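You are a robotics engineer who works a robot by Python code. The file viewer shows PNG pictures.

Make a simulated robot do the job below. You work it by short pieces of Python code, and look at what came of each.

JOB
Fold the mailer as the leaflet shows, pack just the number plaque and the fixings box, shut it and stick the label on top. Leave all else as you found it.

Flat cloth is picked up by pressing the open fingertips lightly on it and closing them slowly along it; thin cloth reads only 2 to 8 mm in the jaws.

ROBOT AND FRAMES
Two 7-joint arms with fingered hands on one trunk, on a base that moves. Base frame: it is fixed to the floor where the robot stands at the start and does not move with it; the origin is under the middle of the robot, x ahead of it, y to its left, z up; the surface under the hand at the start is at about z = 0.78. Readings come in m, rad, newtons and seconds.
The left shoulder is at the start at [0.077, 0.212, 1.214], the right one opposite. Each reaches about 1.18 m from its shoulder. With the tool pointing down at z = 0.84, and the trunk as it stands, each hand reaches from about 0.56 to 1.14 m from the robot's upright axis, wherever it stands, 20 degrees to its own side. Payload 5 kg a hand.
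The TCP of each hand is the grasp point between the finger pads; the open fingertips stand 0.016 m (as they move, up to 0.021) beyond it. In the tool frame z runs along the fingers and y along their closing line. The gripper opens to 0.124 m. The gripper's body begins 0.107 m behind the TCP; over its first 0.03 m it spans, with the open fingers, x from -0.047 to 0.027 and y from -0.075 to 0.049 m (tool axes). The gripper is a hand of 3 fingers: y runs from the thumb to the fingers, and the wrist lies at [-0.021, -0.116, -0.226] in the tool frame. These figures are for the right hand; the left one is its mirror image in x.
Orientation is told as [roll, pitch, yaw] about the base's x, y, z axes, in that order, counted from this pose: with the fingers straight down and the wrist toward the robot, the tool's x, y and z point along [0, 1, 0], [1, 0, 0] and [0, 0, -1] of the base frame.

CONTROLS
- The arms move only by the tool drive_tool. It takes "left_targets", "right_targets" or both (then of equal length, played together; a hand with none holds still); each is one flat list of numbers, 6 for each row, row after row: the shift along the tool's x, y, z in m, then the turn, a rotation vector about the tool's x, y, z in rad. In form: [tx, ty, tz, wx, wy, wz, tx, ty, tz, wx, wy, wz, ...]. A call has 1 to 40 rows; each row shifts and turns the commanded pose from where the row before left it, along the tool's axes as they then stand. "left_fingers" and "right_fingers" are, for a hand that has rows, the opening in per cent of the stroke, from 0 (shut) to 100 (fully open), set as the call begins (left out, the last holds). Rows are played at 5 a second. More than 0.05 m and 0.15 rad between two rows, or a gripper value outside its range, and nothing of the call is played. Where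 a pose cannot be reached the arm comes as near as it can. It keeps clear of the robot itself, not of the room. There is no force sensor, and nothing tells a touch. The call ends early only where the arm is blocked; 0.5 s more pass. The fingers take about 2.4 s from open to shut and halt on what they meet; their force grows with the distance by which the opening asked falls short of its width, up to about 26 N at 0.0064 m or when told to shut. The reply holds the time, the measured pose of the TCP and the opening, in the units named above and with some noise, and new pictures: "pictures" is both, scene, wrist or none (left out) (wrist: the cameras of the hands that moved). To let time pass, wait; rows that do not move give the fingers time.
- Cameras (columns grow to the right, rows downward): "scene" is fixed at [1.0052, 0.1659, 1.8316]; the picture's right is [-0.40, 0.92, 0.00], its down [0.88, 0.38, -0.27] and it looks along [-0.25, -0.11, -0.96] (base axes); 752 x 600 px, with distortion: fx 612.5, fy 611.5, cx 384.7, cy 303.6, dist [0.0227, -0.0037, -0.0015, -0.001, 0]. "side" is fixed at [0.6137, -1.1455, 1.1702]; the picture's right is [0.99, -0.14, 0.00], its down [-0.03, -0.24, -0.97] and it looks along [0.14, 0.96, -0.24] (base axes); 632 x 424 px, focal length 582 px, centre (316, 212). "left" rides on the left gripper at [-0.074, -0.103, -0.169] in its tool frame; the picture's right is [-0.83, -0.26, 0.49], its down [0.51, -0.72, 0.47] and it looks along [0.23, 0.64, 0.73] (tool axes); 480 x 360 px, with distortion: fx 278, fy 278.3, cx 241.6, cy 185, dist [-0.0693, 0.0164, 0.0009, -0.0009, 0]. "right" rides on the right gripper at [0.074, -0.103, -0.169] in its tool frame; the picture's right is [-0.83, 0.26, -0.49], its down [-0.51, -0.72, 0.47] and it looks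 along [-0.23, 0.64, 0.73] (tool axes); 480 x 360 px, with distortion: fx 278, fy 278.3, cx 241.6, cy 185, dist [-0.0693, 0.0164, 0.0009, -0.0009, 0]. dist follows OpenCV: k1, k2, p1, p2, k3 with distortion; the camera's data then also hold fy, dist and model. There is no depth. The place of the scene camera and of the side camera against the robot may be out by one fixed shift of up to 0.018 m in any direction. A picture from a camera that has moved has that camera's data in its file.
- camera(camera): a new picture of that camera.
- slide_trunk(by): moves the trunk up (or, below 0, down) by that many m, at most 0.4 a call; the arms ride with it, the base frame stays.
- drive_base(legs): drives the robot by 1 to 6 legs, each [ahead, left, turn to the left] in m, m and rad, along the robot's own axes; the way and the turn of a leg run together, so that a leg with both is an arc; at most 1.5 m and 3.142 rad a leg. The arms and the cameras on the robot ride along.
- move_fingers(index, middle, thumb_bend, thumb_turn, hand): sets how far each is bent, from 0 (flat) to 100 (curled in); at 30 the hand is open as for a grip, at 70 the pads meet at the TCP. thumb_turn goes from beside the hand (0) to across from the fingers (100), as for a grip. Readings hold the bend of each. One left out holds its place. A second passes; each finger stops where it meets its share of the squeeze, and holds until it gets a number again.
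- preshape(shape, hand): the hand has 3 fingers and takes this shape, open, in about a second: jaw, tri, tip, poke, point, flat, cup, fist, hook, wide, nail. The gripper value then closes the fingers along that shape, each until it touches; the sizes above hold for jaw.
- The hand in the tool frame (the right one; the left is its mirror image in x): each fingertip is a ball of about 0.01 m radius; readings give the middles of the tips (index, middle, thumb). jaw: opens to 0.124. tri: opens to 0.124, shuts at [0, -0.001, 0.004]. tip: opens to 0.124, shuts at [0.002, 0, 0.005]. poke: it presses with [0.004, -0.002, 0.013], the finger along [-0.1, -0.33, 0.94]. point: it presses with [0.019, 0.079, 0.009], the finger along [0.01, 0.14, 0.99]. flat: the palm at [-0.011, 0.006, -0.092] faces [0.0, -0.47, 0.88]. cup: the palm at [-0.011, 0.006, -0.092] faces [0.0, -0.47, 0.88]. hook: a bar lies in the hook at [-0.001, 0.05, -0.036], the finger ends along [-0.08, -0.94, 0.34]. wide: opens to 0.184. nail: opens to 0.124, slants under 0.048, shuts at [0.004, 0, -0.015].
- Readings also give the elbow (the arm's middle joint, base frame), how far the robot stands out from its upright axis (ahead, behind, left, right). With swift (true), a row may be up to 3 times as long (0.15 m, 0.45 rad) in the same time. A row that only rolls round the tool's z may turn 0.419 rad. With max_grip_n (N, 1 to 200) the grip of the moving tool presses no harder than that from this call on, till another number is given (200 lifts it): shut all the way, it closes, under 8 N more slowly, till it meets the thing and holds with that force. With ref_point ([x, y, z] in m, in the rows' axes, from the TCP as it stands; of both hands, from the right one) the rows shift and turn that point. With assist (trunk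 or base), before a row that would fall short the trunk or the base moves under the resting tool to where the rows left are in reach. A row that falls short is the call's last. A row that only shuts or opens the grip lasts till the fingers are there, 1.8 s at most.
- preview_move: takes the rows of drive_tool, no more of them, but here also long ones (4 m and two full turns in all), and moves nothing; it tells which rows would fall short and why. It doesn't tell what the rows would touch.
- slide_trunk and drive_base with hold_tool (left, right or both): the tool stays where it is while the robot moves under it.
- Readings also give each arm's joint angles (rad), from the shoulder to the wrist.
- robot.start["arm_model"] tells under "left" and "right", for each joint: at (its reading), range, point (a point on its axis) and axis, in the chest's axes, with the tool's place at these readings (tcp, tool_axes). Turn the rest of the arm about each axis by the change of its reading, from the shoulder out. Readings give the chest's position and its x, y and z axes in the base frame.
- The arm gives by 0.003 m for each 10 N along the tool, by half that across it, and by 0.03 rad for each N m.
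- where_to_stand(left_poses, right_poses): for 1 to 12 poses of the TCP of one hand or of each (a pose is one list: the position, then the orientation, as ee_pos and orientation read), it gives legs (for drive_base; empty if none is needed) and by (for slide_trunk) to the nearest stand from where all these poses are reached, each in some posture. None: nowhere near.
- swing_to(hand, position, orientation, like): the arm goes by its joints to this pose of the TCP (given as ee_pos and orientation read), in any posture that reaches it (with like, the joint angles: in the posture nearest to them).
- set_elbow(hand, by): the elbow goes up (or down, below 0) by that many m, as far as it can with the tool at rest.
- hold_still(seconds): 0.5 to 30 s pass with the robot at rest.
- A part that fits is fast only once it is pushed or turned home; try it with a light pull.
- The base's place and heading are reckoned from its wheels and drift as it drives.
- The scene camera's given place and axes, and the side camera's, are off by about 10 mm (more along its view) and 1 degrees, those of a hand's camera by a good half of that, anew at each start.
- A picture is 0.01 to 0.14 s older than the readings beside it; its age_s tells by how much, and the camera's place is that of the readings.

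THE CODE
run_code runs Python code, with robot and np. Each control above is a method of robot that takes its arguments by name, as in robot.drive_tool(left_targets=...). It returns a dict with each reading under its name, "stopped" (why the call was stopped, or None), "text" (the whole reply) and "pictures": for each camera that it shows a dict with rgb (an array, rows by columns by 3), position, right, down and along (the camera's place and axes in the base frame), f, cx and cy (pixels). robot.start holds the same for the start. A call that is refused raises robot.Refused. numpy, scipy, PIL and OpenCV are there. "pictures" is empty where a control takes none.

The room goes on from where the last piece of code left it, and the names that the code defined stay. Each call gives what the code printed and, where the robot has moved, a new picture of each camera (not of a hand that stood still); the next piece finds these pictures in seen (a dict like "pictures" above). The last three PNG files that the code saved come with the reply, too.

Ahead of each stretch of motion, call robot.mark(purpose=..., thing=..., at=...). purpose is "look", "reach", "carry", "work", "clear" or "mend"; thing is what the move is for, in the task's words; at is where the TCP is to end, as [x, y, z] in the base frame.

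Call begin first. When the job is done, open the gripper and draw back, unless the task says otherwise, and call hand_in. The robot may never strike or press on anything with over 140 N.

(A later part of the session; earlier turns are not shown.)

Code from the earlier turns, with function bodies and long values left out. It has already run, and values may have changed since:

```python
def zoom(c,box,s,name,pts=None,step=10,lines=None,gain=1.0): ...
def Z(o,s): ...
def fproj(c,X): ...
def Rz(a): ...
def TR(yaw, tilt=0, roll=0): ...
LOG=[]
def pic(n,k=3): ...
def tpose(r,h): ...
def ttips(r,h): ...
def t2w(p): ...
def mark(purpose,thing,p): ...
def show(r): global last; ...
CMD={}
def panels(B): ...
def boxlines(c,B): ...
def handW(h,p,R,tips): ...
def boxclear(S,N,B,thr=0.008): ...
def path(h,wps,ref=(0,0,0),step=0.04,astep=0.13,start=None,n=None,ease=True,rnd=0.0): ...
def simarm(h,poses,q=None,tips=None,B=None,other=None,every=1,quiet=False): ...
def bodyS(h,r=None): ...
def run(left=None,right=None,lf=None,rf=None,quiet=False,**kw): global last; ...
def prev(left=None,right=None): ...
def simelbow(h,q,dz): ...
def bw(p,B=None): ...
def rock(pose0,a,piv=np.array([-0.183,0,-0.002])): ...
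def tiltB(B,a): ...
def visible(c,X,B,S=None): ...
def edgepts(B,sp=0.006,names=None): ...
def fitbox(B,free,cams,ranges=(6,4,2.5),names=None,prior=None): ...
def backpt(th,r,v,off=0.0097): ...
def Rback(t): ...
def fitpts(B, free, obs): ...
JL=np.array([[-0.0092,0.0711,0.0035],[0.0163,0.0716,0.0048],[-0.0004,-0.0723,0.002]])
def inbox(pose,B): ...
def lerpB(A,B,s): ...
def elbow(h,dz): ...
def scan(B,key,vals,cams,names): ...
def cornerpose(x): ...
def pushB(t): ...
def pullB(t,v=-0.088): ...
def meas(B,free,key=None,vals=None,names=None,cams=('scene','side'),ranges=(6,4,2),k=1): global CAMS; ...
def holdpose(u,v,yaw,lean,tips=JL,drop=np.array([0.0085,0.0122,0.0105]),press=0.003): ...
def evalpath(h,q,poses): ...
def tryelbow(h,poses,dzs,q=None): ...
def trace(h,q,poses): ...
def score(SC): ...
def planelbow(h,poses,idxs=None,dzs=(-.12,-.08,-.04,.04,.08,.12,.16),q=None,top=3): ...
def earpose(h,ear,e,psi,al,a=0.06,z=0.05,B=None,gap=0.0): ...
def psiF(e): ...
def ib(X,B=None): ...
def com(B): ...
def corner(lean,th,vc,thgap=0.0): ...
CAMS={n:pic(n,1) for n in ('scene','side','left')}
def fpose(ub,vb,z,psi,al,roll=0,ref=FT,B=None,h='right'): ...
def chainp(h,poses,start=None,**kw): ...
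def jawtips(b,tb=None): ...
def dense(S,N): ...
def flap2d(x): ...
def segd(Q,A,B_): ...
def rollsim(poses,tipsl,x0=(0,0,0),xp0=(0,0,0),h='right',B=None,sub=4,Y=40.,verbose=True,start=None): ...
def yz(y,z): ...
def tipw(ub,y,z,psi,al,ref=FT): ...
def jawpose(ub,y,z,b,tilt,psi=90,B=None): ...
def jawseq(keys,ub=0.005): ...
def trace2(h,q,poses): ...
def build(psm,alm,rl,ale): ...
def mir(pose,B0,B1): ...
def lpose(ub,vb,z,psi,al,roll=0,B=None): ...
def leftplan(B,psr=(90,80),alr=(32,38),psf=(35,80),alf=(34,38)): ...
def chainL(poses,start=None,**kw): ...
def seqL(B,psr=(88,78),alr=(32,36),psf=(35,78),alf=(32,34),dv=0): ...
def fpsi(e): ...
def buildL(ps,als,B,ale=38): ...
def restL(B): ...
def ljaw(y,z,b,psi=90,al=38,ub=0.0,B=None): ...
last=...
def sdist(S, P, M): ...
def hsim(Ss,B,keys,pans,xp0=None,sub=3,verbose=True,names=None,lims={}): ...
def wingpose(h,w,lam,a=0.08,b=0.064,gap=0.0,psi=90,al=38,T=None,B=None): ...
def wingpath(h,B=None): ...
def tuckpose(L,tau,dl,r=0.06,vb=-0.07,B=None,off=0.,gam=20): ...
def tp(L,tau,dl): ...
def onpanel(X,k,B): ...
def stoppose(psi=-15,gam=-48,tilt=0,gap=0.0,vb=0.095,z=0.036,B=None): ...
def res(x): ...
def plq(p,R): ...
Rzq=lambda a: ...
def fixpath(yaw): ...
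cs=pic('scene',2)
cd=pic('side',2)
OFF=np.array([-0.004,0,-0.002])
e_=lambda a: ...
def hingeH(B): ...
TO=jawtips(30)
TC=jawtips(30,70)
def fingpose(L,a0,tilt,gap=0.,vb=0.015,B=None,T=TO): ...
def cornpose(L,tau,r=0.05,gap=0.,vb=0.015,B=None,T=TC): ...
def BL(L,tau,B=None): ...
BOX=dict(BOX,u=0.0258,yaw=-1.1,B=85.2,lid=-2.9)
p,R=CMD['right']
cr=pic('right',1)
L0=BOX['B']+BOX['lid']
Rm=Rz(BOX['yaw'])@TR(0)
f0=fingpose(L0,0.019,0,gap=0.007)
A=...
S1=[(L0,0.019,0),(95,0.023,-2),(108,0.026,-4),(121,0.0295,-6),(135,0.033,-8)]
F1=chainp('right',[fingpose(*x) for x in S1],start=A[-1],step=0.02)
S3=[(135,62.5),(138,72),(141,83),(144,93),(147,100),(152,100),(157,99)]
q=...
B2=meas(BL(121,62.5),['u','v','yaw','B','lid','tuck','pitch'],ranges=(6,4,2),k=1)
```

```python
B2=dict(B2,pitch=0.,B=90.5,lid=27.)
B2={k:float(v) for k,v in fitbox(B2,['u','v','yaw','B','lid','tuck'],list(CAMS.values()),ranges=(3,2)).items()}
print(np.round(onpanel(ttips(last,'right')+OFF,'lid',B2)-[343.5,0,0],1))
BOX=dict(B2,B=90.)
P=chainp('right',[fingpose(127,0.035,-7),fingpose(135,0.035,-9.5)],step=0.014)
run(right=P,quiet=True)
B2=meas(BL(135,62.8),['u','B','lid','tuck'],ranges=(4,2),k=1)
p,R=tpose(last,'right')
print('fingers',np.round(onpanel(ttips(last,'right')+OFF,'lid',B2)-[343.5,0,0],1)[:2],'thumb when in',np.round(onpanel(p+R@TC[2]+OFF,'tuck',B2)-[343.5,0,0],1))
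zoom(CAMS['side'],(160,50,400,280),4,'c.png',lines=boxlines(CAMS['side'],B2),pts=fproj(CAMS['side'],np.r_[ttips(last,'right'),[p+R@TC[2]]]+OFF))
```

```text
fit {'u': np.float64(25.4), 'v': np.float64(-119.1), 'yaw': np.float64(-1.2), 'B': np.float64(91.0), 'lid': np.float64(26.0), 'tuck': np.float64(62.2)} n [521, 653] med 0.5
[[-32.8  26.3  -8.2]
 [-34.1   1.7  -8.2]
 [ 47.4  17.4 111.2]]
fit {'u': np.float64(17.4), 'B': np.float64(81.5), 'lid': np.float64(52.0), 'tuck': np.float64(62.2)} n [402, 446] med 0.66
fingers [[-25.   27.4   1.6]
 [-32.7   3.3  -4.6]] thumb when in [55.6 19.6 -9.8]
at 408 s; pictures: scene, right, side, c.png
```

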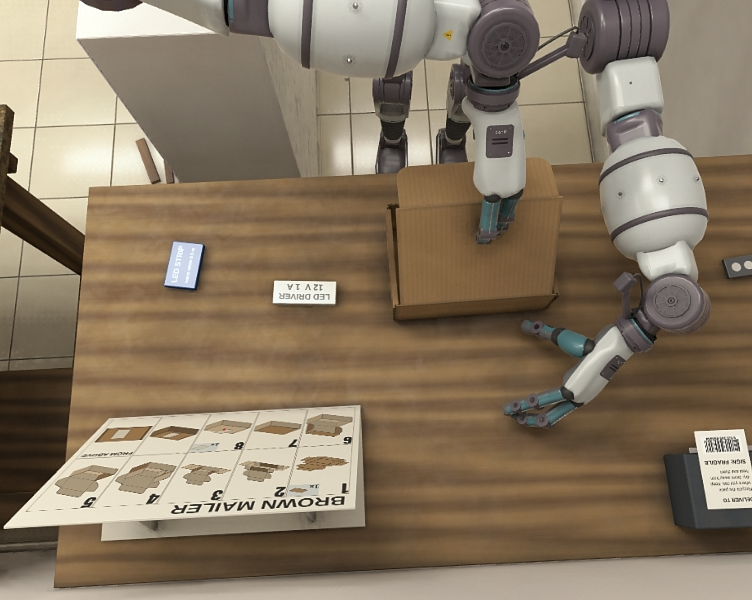

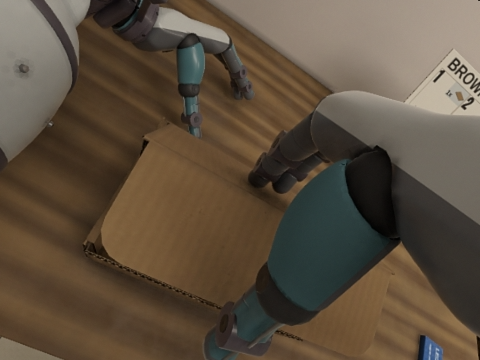

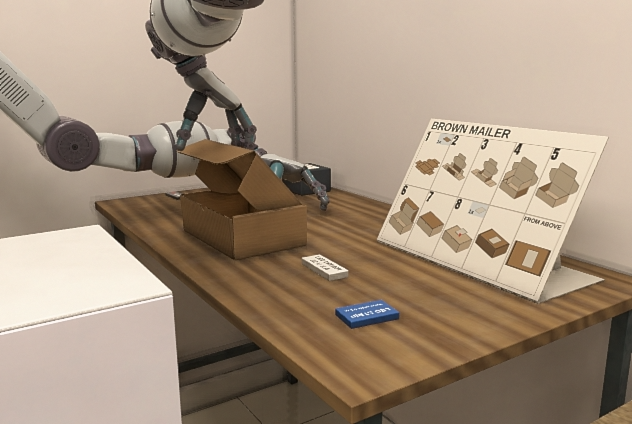

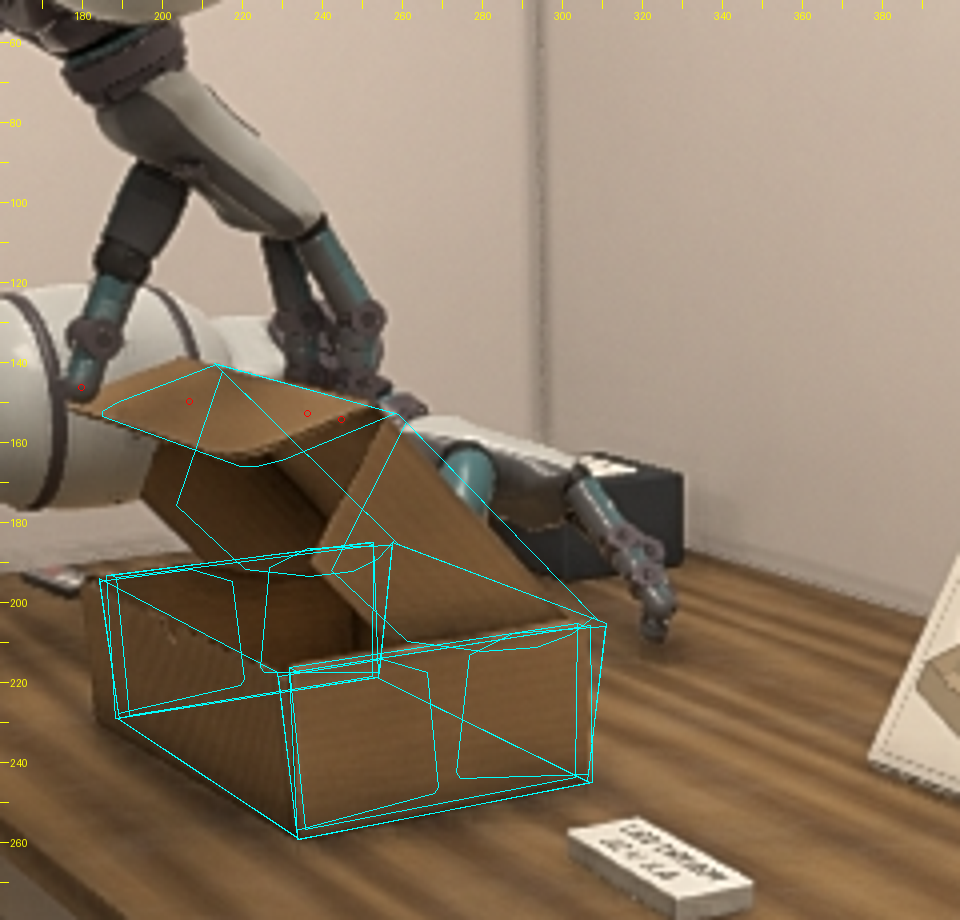

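```python
CAMS={n:pic(n,2) for n in('scene','side')}
B2=dict(BOX,u=0.013,v=-0.119,yaw=1.5,B=91,lid=41,tuck=62.5,pitch=0.)
zd=Z((160,50),4)
B2=fitpts(B2,['u','v','yaw','lid'],[(CAMS['side'],'lid',(343.5,121),zd(186,357)),(CAMS['side'],'lid',(343.5,-121),zd(380,404)),(CAMS['side'],'base',(-86.3,-132.5),zd(296,838)),(CAMS['scene'],'base',(86.3,-132.5),(394,321)),(CAMS['scene'],'base',(86.3,132.5),(544,310.5)),(CAMS['scene'],'lid',(343.5,121),(561,198))])
B2={k:float(v) for k,v in fitbox(B2,['u','v','yaw','B','lid','tuck','pitch'],list(CAMS.values()),ranges=(4,3,2)).items()}
zoom(CAMS['scene'],(300,130,670,350),3,'b.png',lines=boxlines(CAMS['scene'],B2))
zoom(CAMS['side'],(160,100,340,270),5.5,'c.png',lines=boxlines(CAMS['side'],B2),pts=fproj(CAMS['side'],np.r_[ttips(last,'right'),[p+R@TC[2]]]+OFF))
zoom(CAMS['side'],(160,100,340,270),5.5,'a.png',gain=1.3)
print('fingers',np.round(onpanel(ttips(last,'right')+OFF,'lid',B2)-[343.5,0,0],1)[:2],'thumb when in',np.round(onpanel(p+R@TC[2]+OFF,'tuck',B2)-[343.5,0,0],1))
show(last)
```

```text
fit {'u': 13.5, 'v': -116.6, 'yaw': 1.0, 'lid': 40.5} res [0.6 0.4 1.5 0.9 0.6 1.2]
fit {'u': np.float64(8.7), 'v': np.float64(-118.1), 'yaw': np.float64(2.2), 'B': np.float64(89.9), 'lid': np.float64(40.2), 'tuck': np.float64(62.5), 'pitch': np.float64(-1.0)} n [517, 609] med 0.43
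fingers [[-43.3  26.1  -9.2]
 [-49.7   1.5 -14.7]] thumb when in [39.2 22.5  3.8]
t 407.4 stopped None trunk [-0.549, 0.015]
  left tcp [206.2 -44.6  37.5] err [-2.4 -0.7  0.4] [-0.1  0.1 -0.2] elbow [-0.29  0.13  0.21] q [ 0.78  0.1   0.08  0.95  1.   -1.19 -0.25] w 0.1157
     tips [[271.6, -72.7, 41.6], [275.7, -55.9, 22.9], [136.7, -25.7, 36.2]] [30.0, 30.0, 34.0, 97.0]
  right tcp [-40.  -98.3 207.4] err [ 0.7  0.9 -0.1] [ 0.2 -0.3 -0.1] elbow [-0.2  -0.55  0.52] q [ 1.62  0.5  -1.72  2.    0.88 -1.4   1.57] w 0.1159
     tips [[20.9, -91.6, 191.5], [30.2, -116.0, 190.3], [-111.3, -96.4, 217.5]] [35.0, 30.0, 34.0, 97.0]
at 410 s; pictures: b.png, c.png, a.png
```

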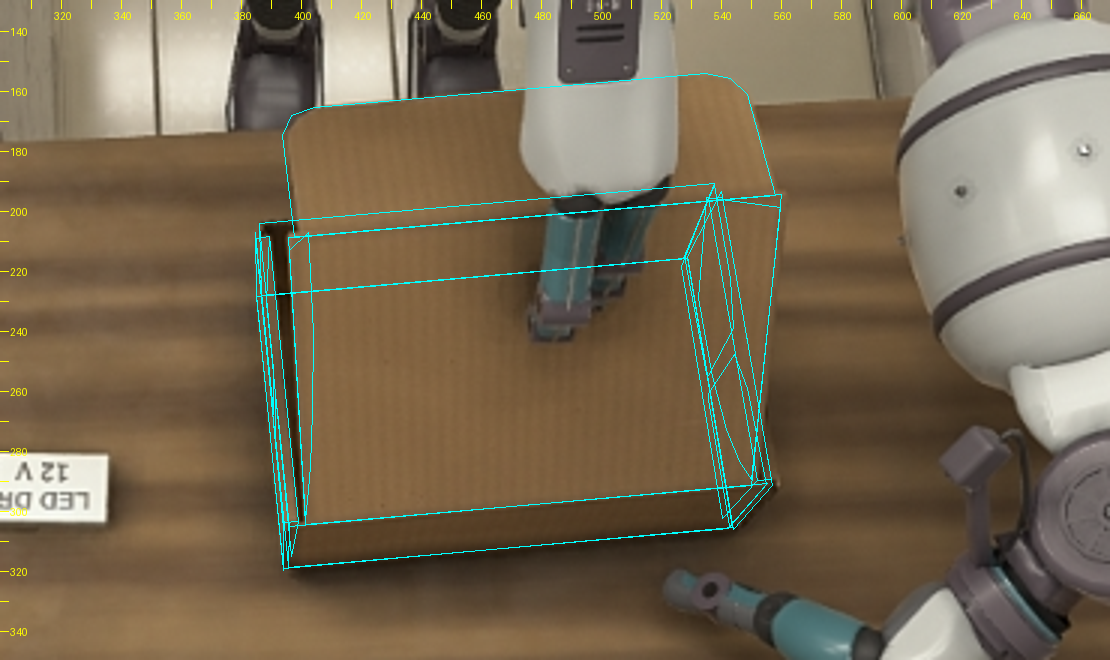

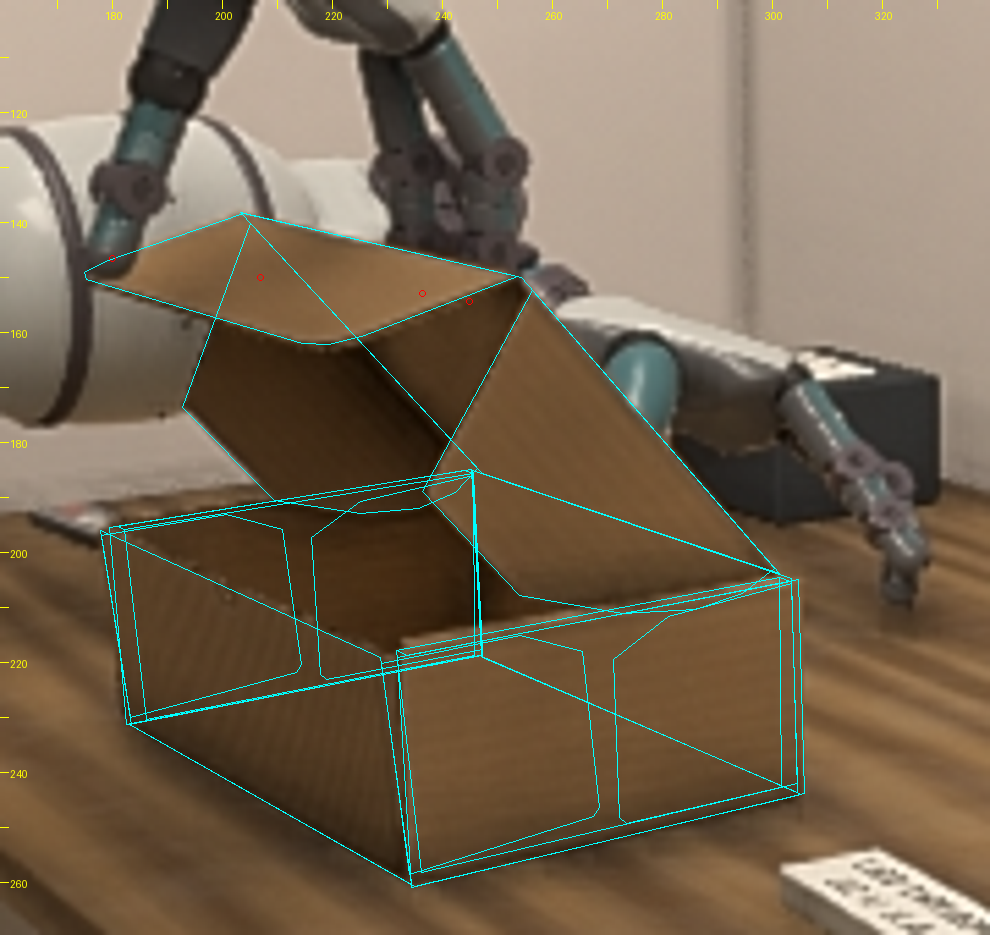

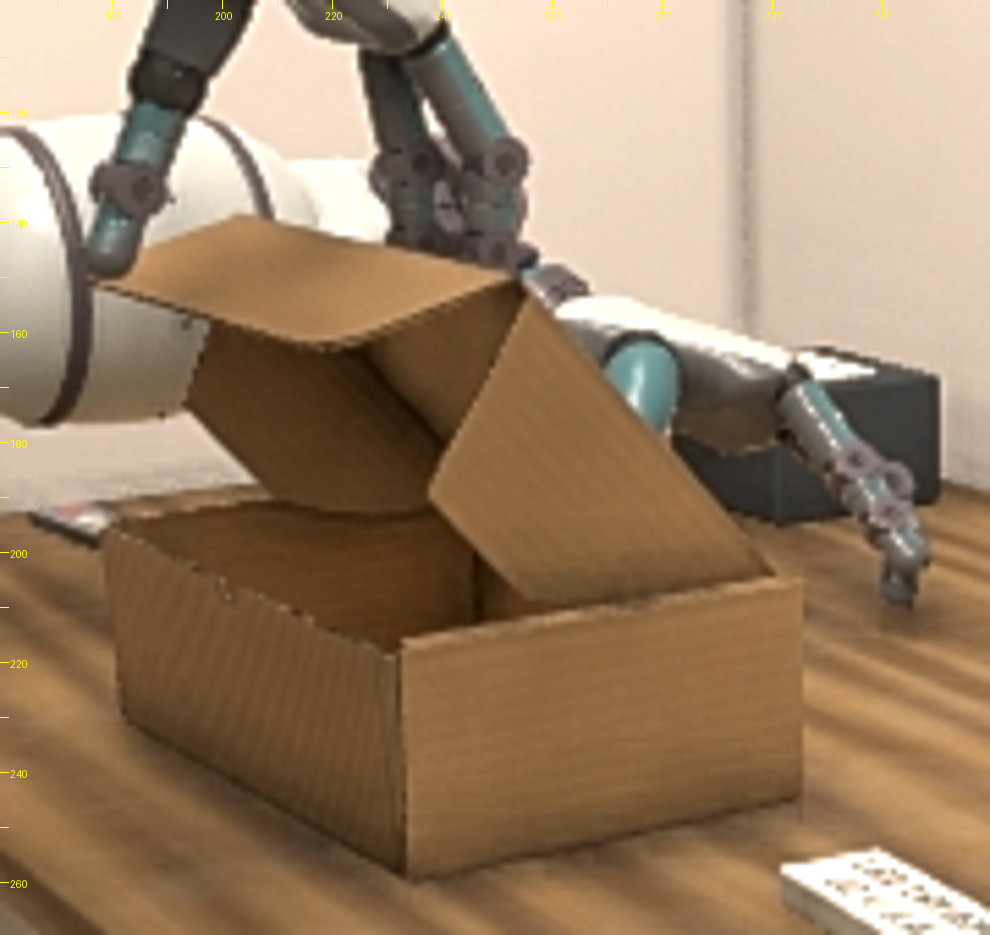

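```python
B2={k:float(v) for k,v in fitbox(dict(B2,pitch=0.,B=91.),['u','v','yaw','B','lid','tuck'],list(CAMS.values()),ranges=(3,2)).items()}
BOX=dict(B2)
TC=jawtips(30,60)
vb=ib(CMD['right'][0]+CMD['right'][1]@((TO[0]+TO[1])/2)+OFF)[1];print(vb)
for g in(0.003,):
    ps_,a0,t=cornpose(137,62.5,r=0.05,gap=g,vb=vb,T=TC);print(a0,t,np.round((ps_[0]-CMD['right'][0])*1000,1))
ps,Rs=stoppose(gap=0.0095,B=dict(BOX,B=90.));print(np.round((ps-CMD['left'][0])*1000,1))
Pl=path('left',[(ps,Rs)],step=0.008);Pr=path('right',[ps_],n=len(Pl))
simarm('left',Pl,tips=JL,B=BOX,other=bodyS('right'))
run(left=Pl,right=Pr)
B2=meas(BL(137,62.5),['u','v','yaw','B','lid','tuck'],ranges=(5,3,2),k=2)
p,R=tpose(last,'right')
print('fingers',np.round(onpanel(ttips(last,'right')+OFF,'lid',B2)-[343.5,0,0],1)[:2],'thumb when in',np.round(onpanel(p+R@TC[2]+OFF,'tuck',B2)-[343.5,0,0],1))
zoom(CAMS['scene'],(330,130,630,350),3.6,'b.png',lines=boxlines(CAMS['scene'],B2))
zoom(CAMS['side'],(160,100,340,270),5.5,'c.png',lines=boxlines(CAMS['side'],B2),pts=fproj(CAMS['side'],np.r_[ttips(last,'right'),[p+R@TC[2]]]+OFF))
```

```text
fit {'u': np.float64(7.8), 'v': np.float64(-118.2), 'yaw': np.float64(2.2), 'B': np.float64(90.6), 'lid': np.float64(40.0), 'tuck': np.float64(62.4)} n [515, 610] med 0.49
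0.013437051345725674
0.04892108773151392 -12.635859555802718 [-11.9  -4.6  -8.8]
[-25.4  10.5   0. ]
 0 e0 el[-0.3   0.13  0.21] lim0.51 arm 103 table hand 14 table other 148 {}
 1 e0 el[-0.31  0.13  0.2 ] lim0.51 arm 103 table hand 14 table other 146 {}
 2 e0 el[-0.32  0.13  0.19] lim0.51 arm 103 table hand 14 table other 143 {}
 3 e0 el[-0.33  0.14  0.19] lim0.51 arm 103 table hand 14 table other 141 {}
 4 e0 el[-0.33  0.14  0.18] lim0.51 arm 103 table hand 14 table other 140 {}
t 414.8 stopped None trunk [-0.549, 0.015]
  left tcp [183.1 -33.1  37.6] err [-0.   0.4  0.5] [ 0.2  0.  -0.3] elbow [-0.33  0.16  0.19] q [ 0.69  0.18 -0.02  1.11  1.07 -1.13 -0.13] w 0.1157
     tips [[249.9, -57.9, 41.7], [253.2, -40.7, 23.1], [112.7, -17.7, 36.3]] [30.0, 30.0, 34.0, 97.0]
  right tcp [ -53.1 -104.2  198.9] err [-0.5 -0.5  0.2] [ 0.1 -0.1 -0. ] elbow [-0.2  -0.55  0.52] q [ 1.62  0.52 -1.73  2.    0.94 -1.36  1.49] w 0.1159
     tips [[4.2, -93.5, 179.1], [16.9, -117.7, 177.7], [-123.7, -106.6, 213.2]] [36.0, 30.0, 34.0, 97.0]
fit {'u': np.float64(3.8), 'v': np.float64(-117.8), 'yaw': np.float64(3.3), 'B': np.float64(90.6), 'lid': np.float64(46.5), 'tuck': np.float64(62.5)} n [497, 589] med 0.46
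fingers [[-43.7  24.5  -6.3]
 [-52.9  -0.5 -13. ]] thumb when in [ 46.   17.6 -13. ]
at 416 s; pictures: scene, right, left, side, b.png, c.png
```

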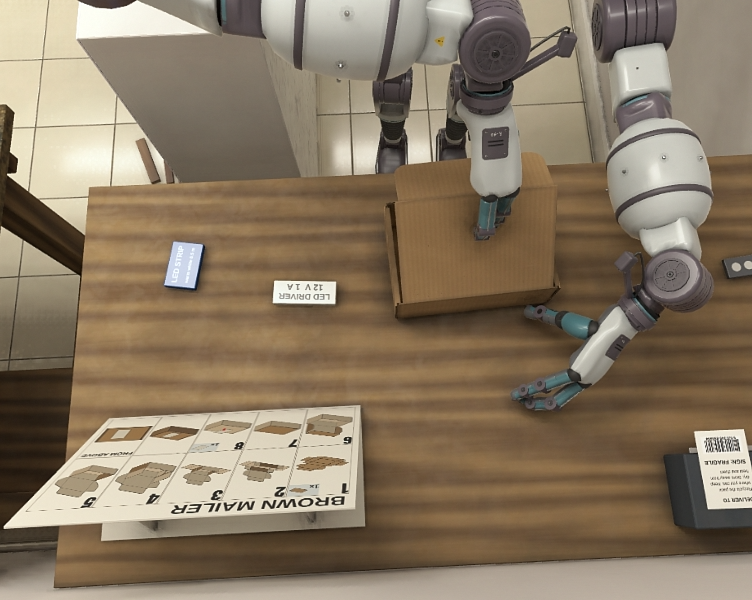

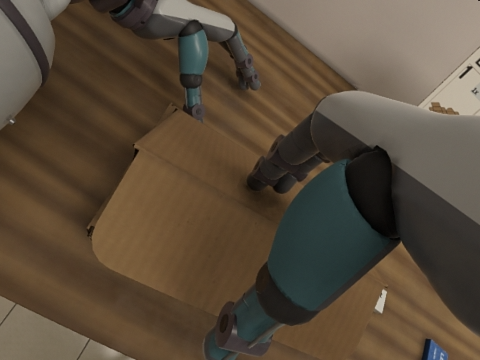

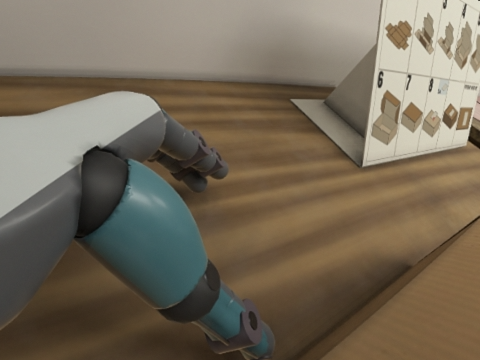

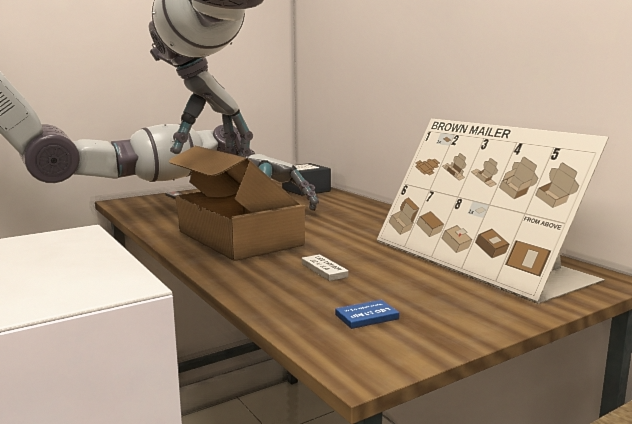

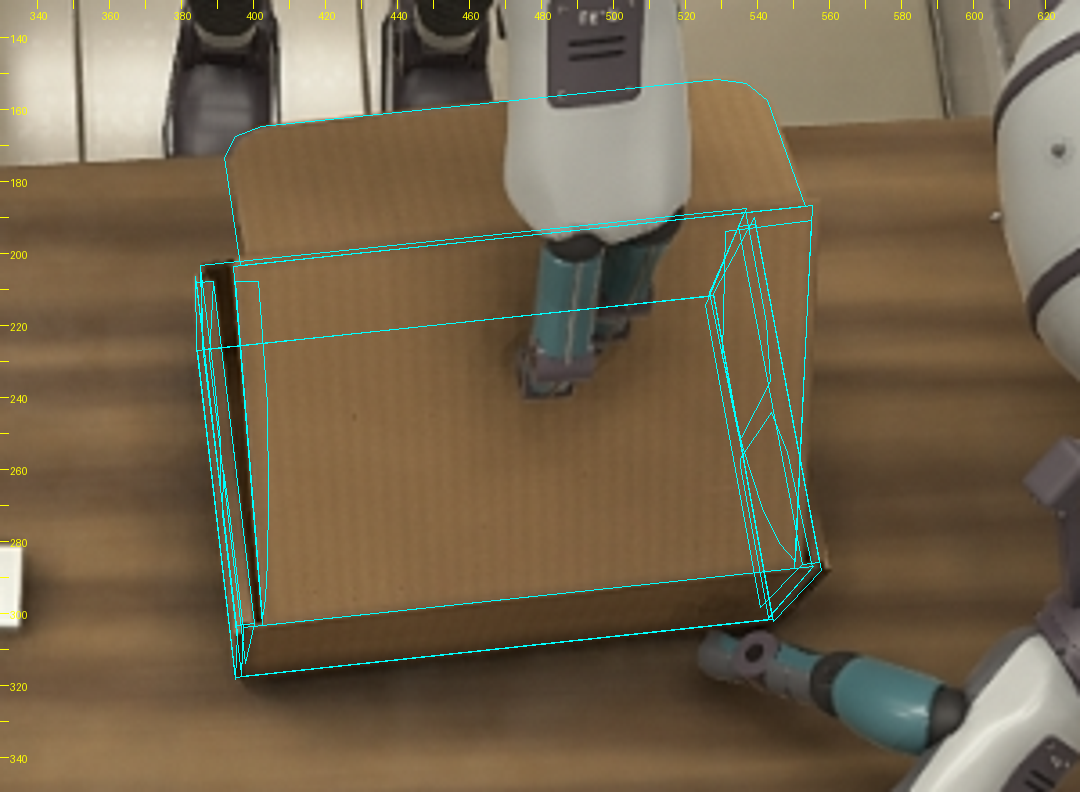

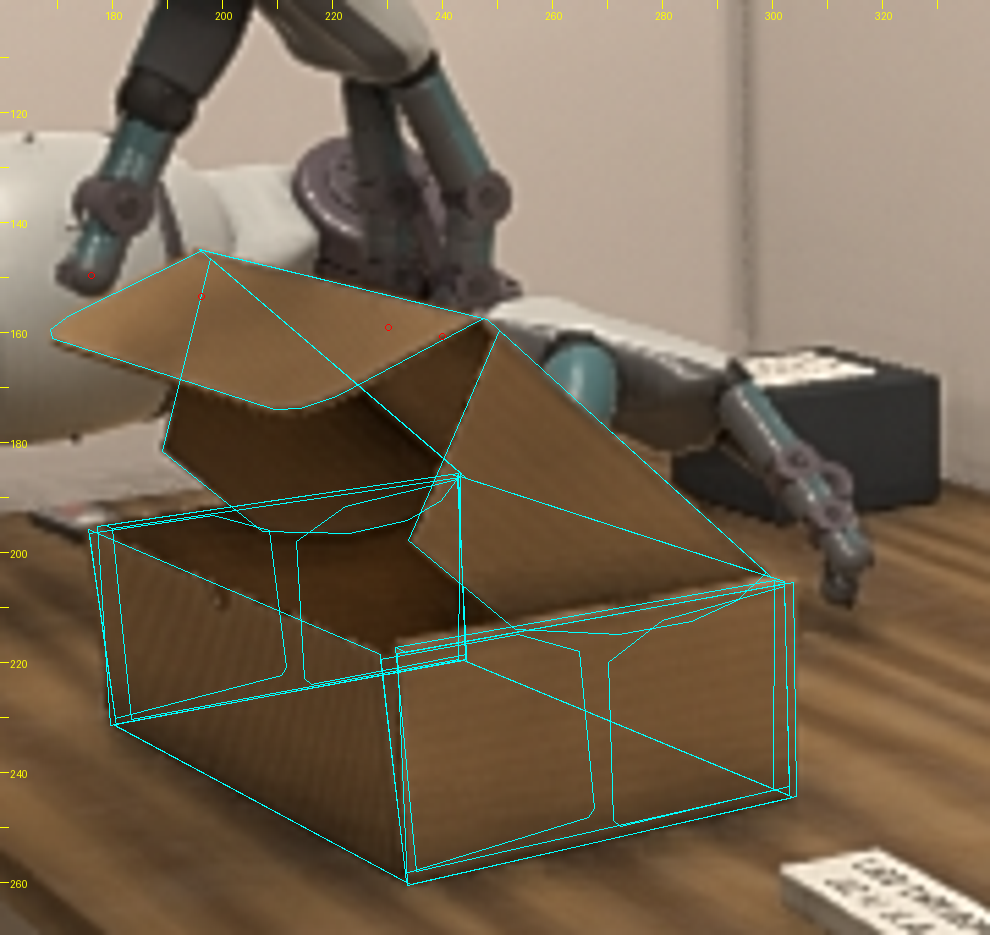

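```python
print(np.array(last['right_fingertips'])*1000,last['right_bend'])
cr=pic('right',2);cl=pic('left',2)
zoom(cr,(200,100,360,230),6,'a.png',pts=fproj(cr,ttips(last,'right')),gain=1.8)
zoom(cl,(140,200,480,360),3,'b.png',lines=boxlines(cl,B2)[:5],pts=fproj(cl,ttips(last,'left')),gain=1.8)
for r in LOG[-8:]: print(r.get('clock'),r['right_bend'],np.round(np.array(r['right_fingertips'])*1000,1).tolist())
r=robot.camera(camera='side');print(r['text'][:1500])
```

```text
[[  8.5  60.6   6.8]
 [-16.2  72.4   5.6]
 [  0.3 -72.    1.4]] [36.0, 30.0, 34.0, 97.0]
393.3 [47.0, 47.0, 43.0, 99.0] [[8.0, 45.7, 4.5], [-16.3, 45.9, 4.8], [-1.5, -54.3, 3.5]]
397.0 [46.0, 45.0, 41.0, 99.0] [[7.7, 47.5, 5.5], [-16.5, 47.9, 5.4], [-0.4, -56.4, 3.5]]
398.4 [39.0, 39.0, 39.0, 98.0] [[8.7, 57.8, 5.0], [-16.0, 57.9, 4.7], [-0.1, -59.2, 4.3]]
401.7 [30.0, 30.0, 34.0, 97.0] [[9.6, 71.5, 3.6], [-16.2, 72.4, 5.6], [0.3, -72.0, 1.4]]
403.7 [31.0, 30.0, 34.0, 97.0] [[8.4, 71.8, 4.5], [-16.2, 72.4, 5.6], [0.3, -72.0, 1.4]]
407.4 [35.0, 30.0, 34.0, 97.0] [[7.9, 62.5, 6.0], [-16.2, 72.4, 5.6], [0.3, -72.0, 1.4]]
407.4 [35.0, 30.0, 34.0, 97.0] [[7.9, 62.5, 6.0], [-16.2, 72.4, 5.6], [0.3, -72.0, 1.4]]
414.8 [36.0, 30.0, 34.0, 97.0] [[8.5, 60.6, 6.8], [-16.2, 72.4, 5.6], [0.3, -72.0, 1.4]]
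taken
at 420 s; pictures: a.png, b.png
```

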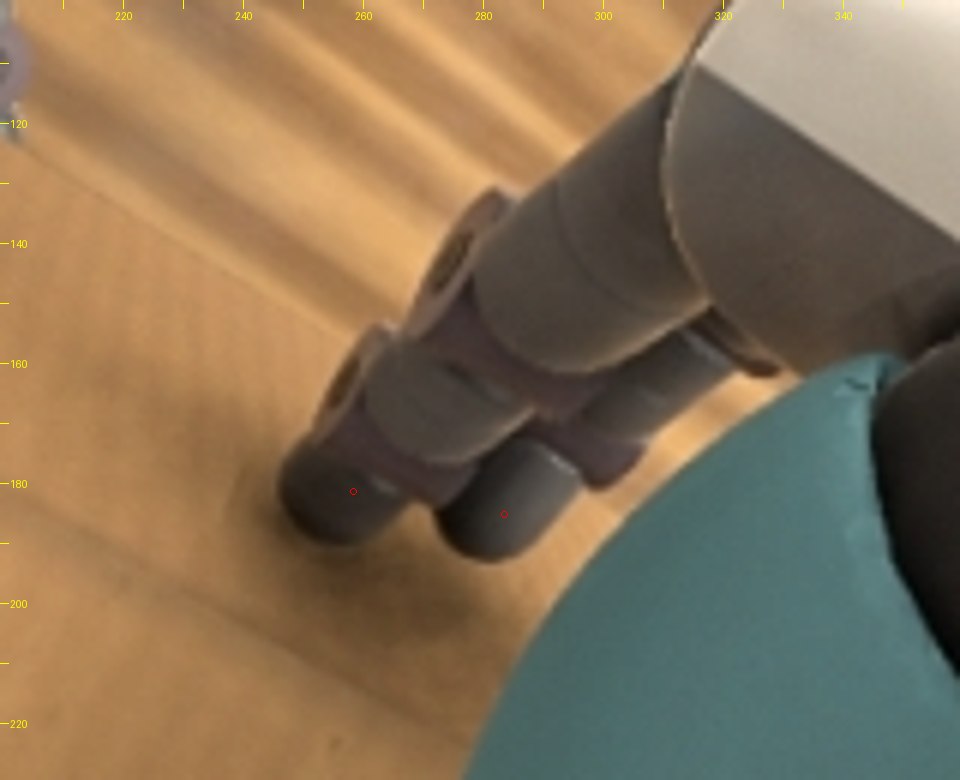

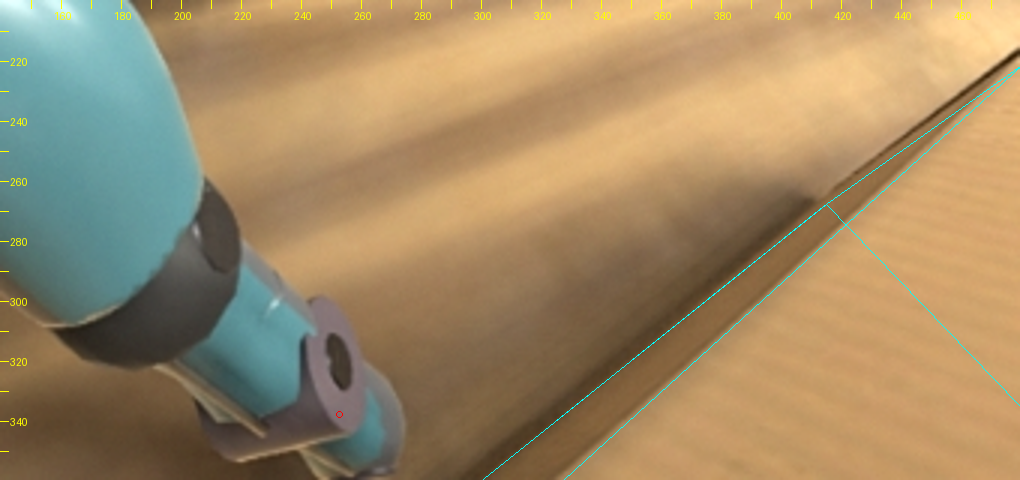

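```python
BOX=dict(B2)
p,R=CMD['left']
run(left=path('left',[(p+Rz(BOX['yaw'])@np.array([-0.0115,0,0]),R)],step=0.006),quiet=True)
r=robot.move_fingers(thumb_bend=57,hand='right');show(r)
B2=meas(BOX,['u','v','yaw','B','lid','tuck'],ranges=(4,3,2),k=2)
print(np.array(last['right_fingertips'])*1000)
print('fingers',np.round(onpanel(ttips(last,'right')+OFF,'lid',B2)-[343.5,0,0],1)[:2],'thumb',np.round(onpanel(ttips(last,'right')[2]+OFF,'tuck',B2)-[343.5,0,0],1))
zoom(CAMS['scene'],(330,130,630,350),3.6,'b.png',lines=boxlines(CAMS['scene'],B2))
zoom(CAMS['side'],(160,100,340,270),5.5,'c.png',lines=boxlines(CAMS['side'],B2),pts=fproj(CAMS['side'],ttips(last,'right')+OFF))
cl=pic('left',1);zoom(cl,(140,200,480,360),3,'a.png',gain=1.8)
```

```text
t 424.2 stopped None trunk [-0.549, 0.015]
  left tcp [172.  -33.7  37.5] err [0.4 0.4 0.4] [ 0.2  0.1 -0.3] elbow [-0.34  0.18  0.18] q [ 0.66  0.21 -0.08  1.15  1.11 -1.1  -0.09] w 0.1157
     tips [[238.9, -58.5, 41.5], [242.1, -41.4, 22.8], [101.7, -18.4, 36.3]] [30.0, 30.0, 34.0, 97.0]
  right tcp [ -53.  -104.2  198.7] err [-0.5 -0.6  0. ] [ 0.1 -0.1 -0. ] elbow [-0.2  -0.55  0.52] q [ 1.62  0.52 -1.73  2.    0.94 -1.36  1.49] w 0.0745
     tips [[-1.7, -94.4, 178.7], [17.0, -117.8, 177.5], [-86.9, -99.7, 202.0]] [38.0, 30.0, 47.0, 98.0]
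fit {'u': np.float64(2.9), 'v': np.float64(-117.6), 'yaw': np.float64(3.6), 'B': np.float64(90.6), 'lid': np.float64(47.9), 'tuck': np.float64(62.4)} n [475, 583] med 0.48
[[  7.8  54.8   8.3]
 [-16.2  72.4   5.6]
 [  5.8 -33.6   4.1]]
fingers [[-40.5  23.6  -5.8]
 [-54.2  -0.8 -16.2]] thumb [ 47.6  23.7 -19. ]
at 427 s; pictures: scene, right, left, side, b.png, c.png, a.png
```

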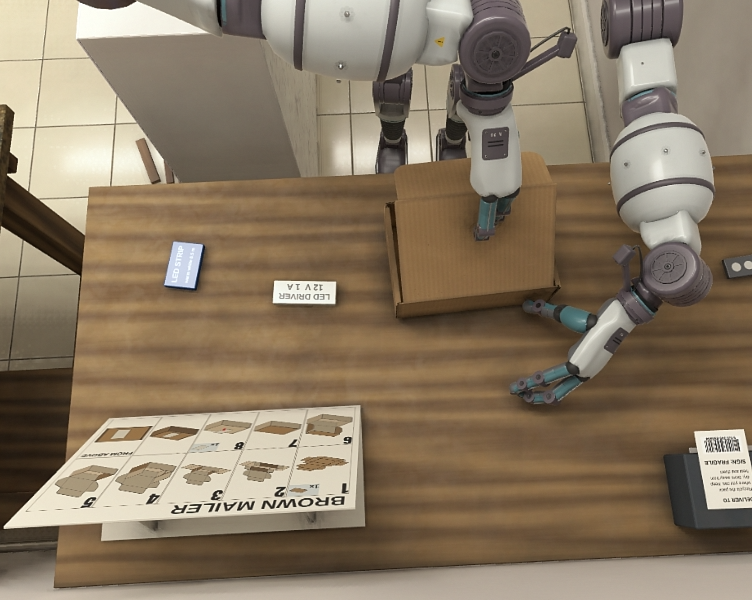

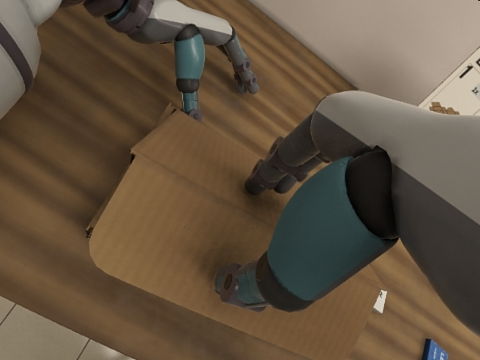

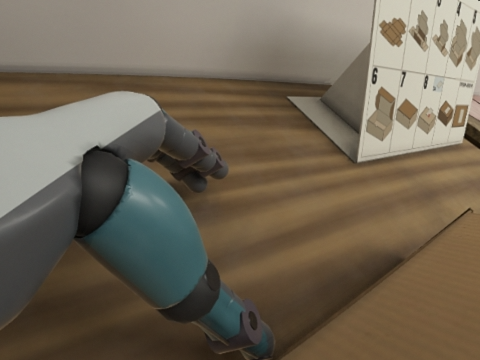

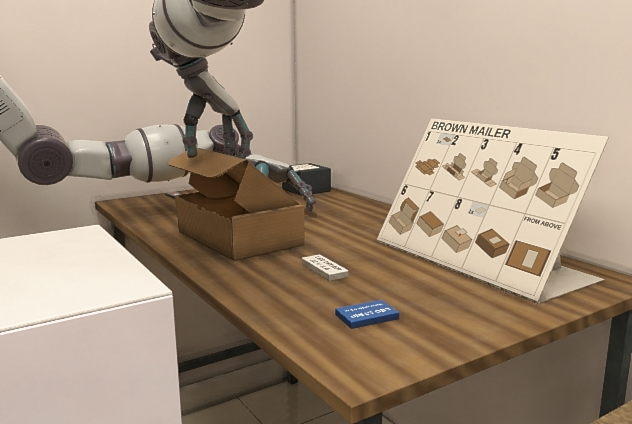

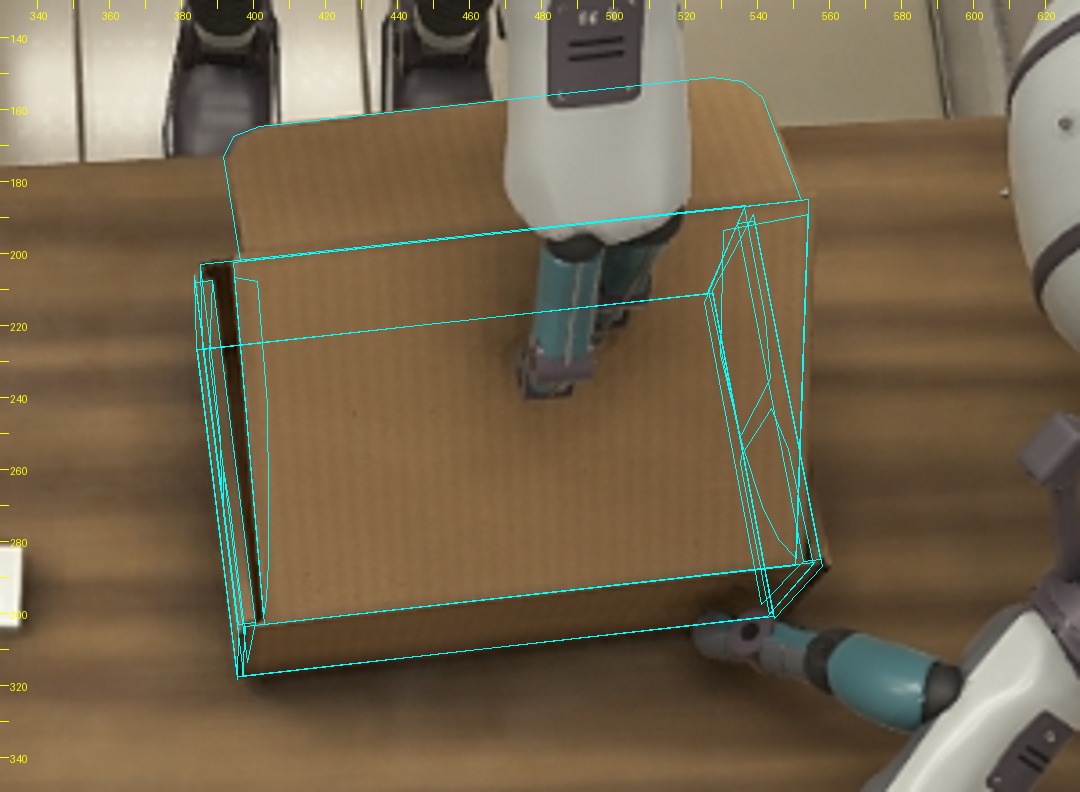

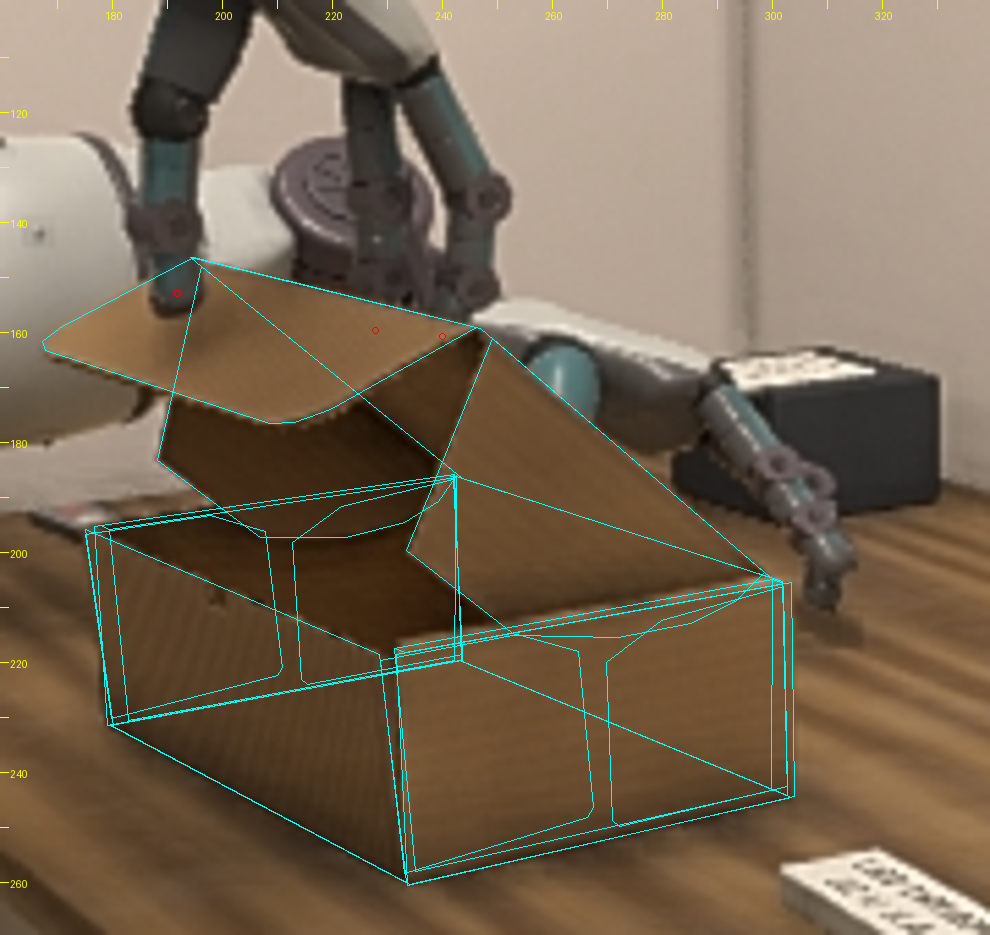

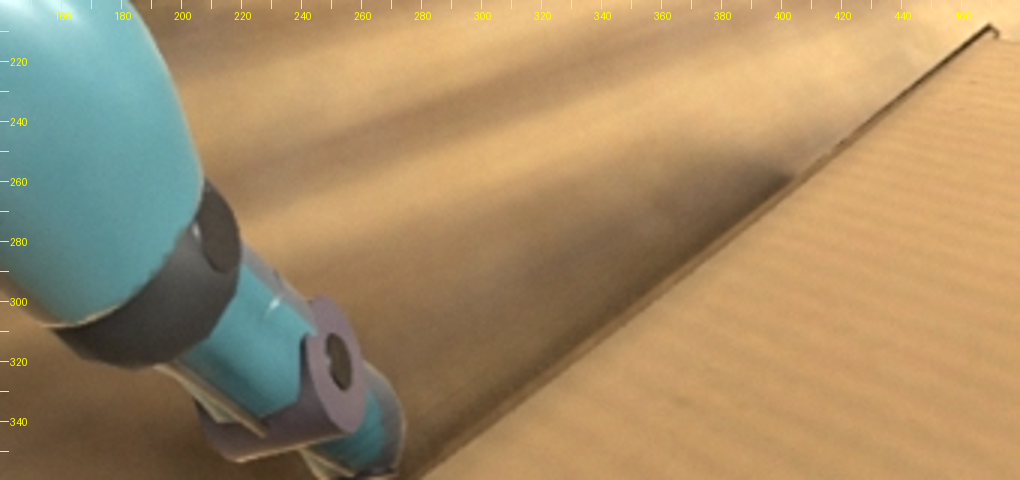

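```python
BOX=dict(B2)
def cpose(L,tau,r,T,nf=0.0065,nt=0.0093,B=None,vb=0.0237):
    B=BOX if B is None else B;H=hingeH(B);th=H+0.169*e_(L)+r*e_(L+tau)+nt*e_(L+tau-90)
    d=(T[0]-T[2])[1:];s=np.linalg.norm(d);n=(th-H)@e_(L-90);a=(th-H)@e_(L)-np.sqrt(s*s-(nf-n)**2)
    w=H+a*e_(L)+nf*e_(L-90)-th;tilt=np.degrees(np.arctan2(w[1],w[0])+np.arctan2(d[1],d[0]))
    R=Rz(B['yaw'])@TR(0,tilt);return (bw((th[0],vb,th[1]),B)-R@T[2]-OFF,R),0.169-a,tilt
Tn=np.array(last['right_fingertips'])
S3=[(138.5,62.5,.048),(140,73,.0485),(142,84,.049),(144,94,.0495),(146,104,.050)]
PP=[]
for L,tau,r_ in S3:
    ps_,a0,t=cpose(L,tau,r_,Tn);PP.append(ps_);b=BL(L,tau);print(L,tau,round(a0*1000),round(t,1),np.round(ib(panels(b)['tuck'][0][3])[[0,2]]*1000),np.round(ib(ps_[0])*1000))
P=chainp('right',PP,step=0.010,astep=0.07,ref=Tn[2]);print(len(P))
run(right=P)
B2=meas(BL(146,100),['u','v','yaw','B','lid','tuck'],key='tuck',vals=np.arange(80,112,2.),names=['tuck'],ranges=(6,4,2),k=2)
def rep(B2):
    print(np.array(last['right_fingertips'])*1000)
    print('fingers',np.round(onpanel(ttips(last,'right')+OFF,'lid',B2)-[343.5,0,0],1)[:2],'thumb',np.round(onpanel(ttips(last,'right')[2]+OFF,'tuck',B2)-[343.5,0,0],1),'tip',np.round(ib(panels(B2)['tuck'][0][3],B2)[[0,2]]*1000))
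    zoom(CAMS['scene'],(330,130,630,350),3.6,'b.png',lines=boxlines(CAMS['scene'],B2))
    zoom(CAMS['side'],(160,110,330,270),6,'c.png',lines=boxlines(CAMS['side'],B2),pts=fproj(CAMS['side'],ttips(last,'right')+OFF))
    zoom(CAMS['side'],(160,110,330,270),6,'a.png',gain=1.4)
rep(B2)
```

```text
138.5 62.5 46 -8.4 [-117.  170.] [-52.  18. 192.]
140 73 50 -2.8 [-112.  152.] [-52.  18. 182.]
142 84 56 2.5 [-104.  133.] [-51.  18. 170.]
144 94 62 6.4 [-94. 118.] [-49.  18. 159.]
146 104 71 9.0 [-82. 106.] [-44.  18. 149.]
8
t 430.8 stopped None trunk [-0.549, 0.015]
  left tcp [172.1 -33.6  37.9] err [0.4 0.5 0.8] [ 0.3 -0.  -0.5] elbow [-0.34  0.18  0.19] q [ 0.66  0.21 -0.08  1.15  1.12 -1.1  -0.09] w 0.1174
     tips [[238.8, -58.5, 42.0], [242.2, -41.4, 23.4], [103.0, -19.9, 36.7]] [30.0, 30.0, 33.0, 97.0]
  right tcp [ -45.4 -102.5  149.1] err [-3.2  0.2 -0.1] [0.2 0.5 0.2] elbow [-0.22 -0.56  0.47] q [ 1.52  0.52 -1.87  2.1   0.36 -1.37  1.71] w 0.0746
     tips [[6.7, -90.3, 149.5], [27.9, -113.9, 154.3], [-80.0, -99.6, 139.9]] [39.0, 30.0, 50.0, 98.0]
tuck best 98.0 16.7 median 11.0
fit {'u': np.float64(4.5), 'v': np.float64(-117.1), 'yaw': np.float64(3.3), 'B': np.float64(90.6), 'lid': np.float64(58.7), 'tuck': np.float64(94.0)} n [499, 513] med 0.5
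[[  8.8  52.3   7.5]
 [-16.2  72.4   5.6]
 [  5.2 -35.3   4. ]]
fingers [[-64.6  26.9  -8.1]
 [-79.1   2.1 -22.3]] thumb [44.2 22.7 -8.5] tip [-96. 101.]
at 432 s; pictures: scene, right, left, side, b.png, c.png, a.png
```

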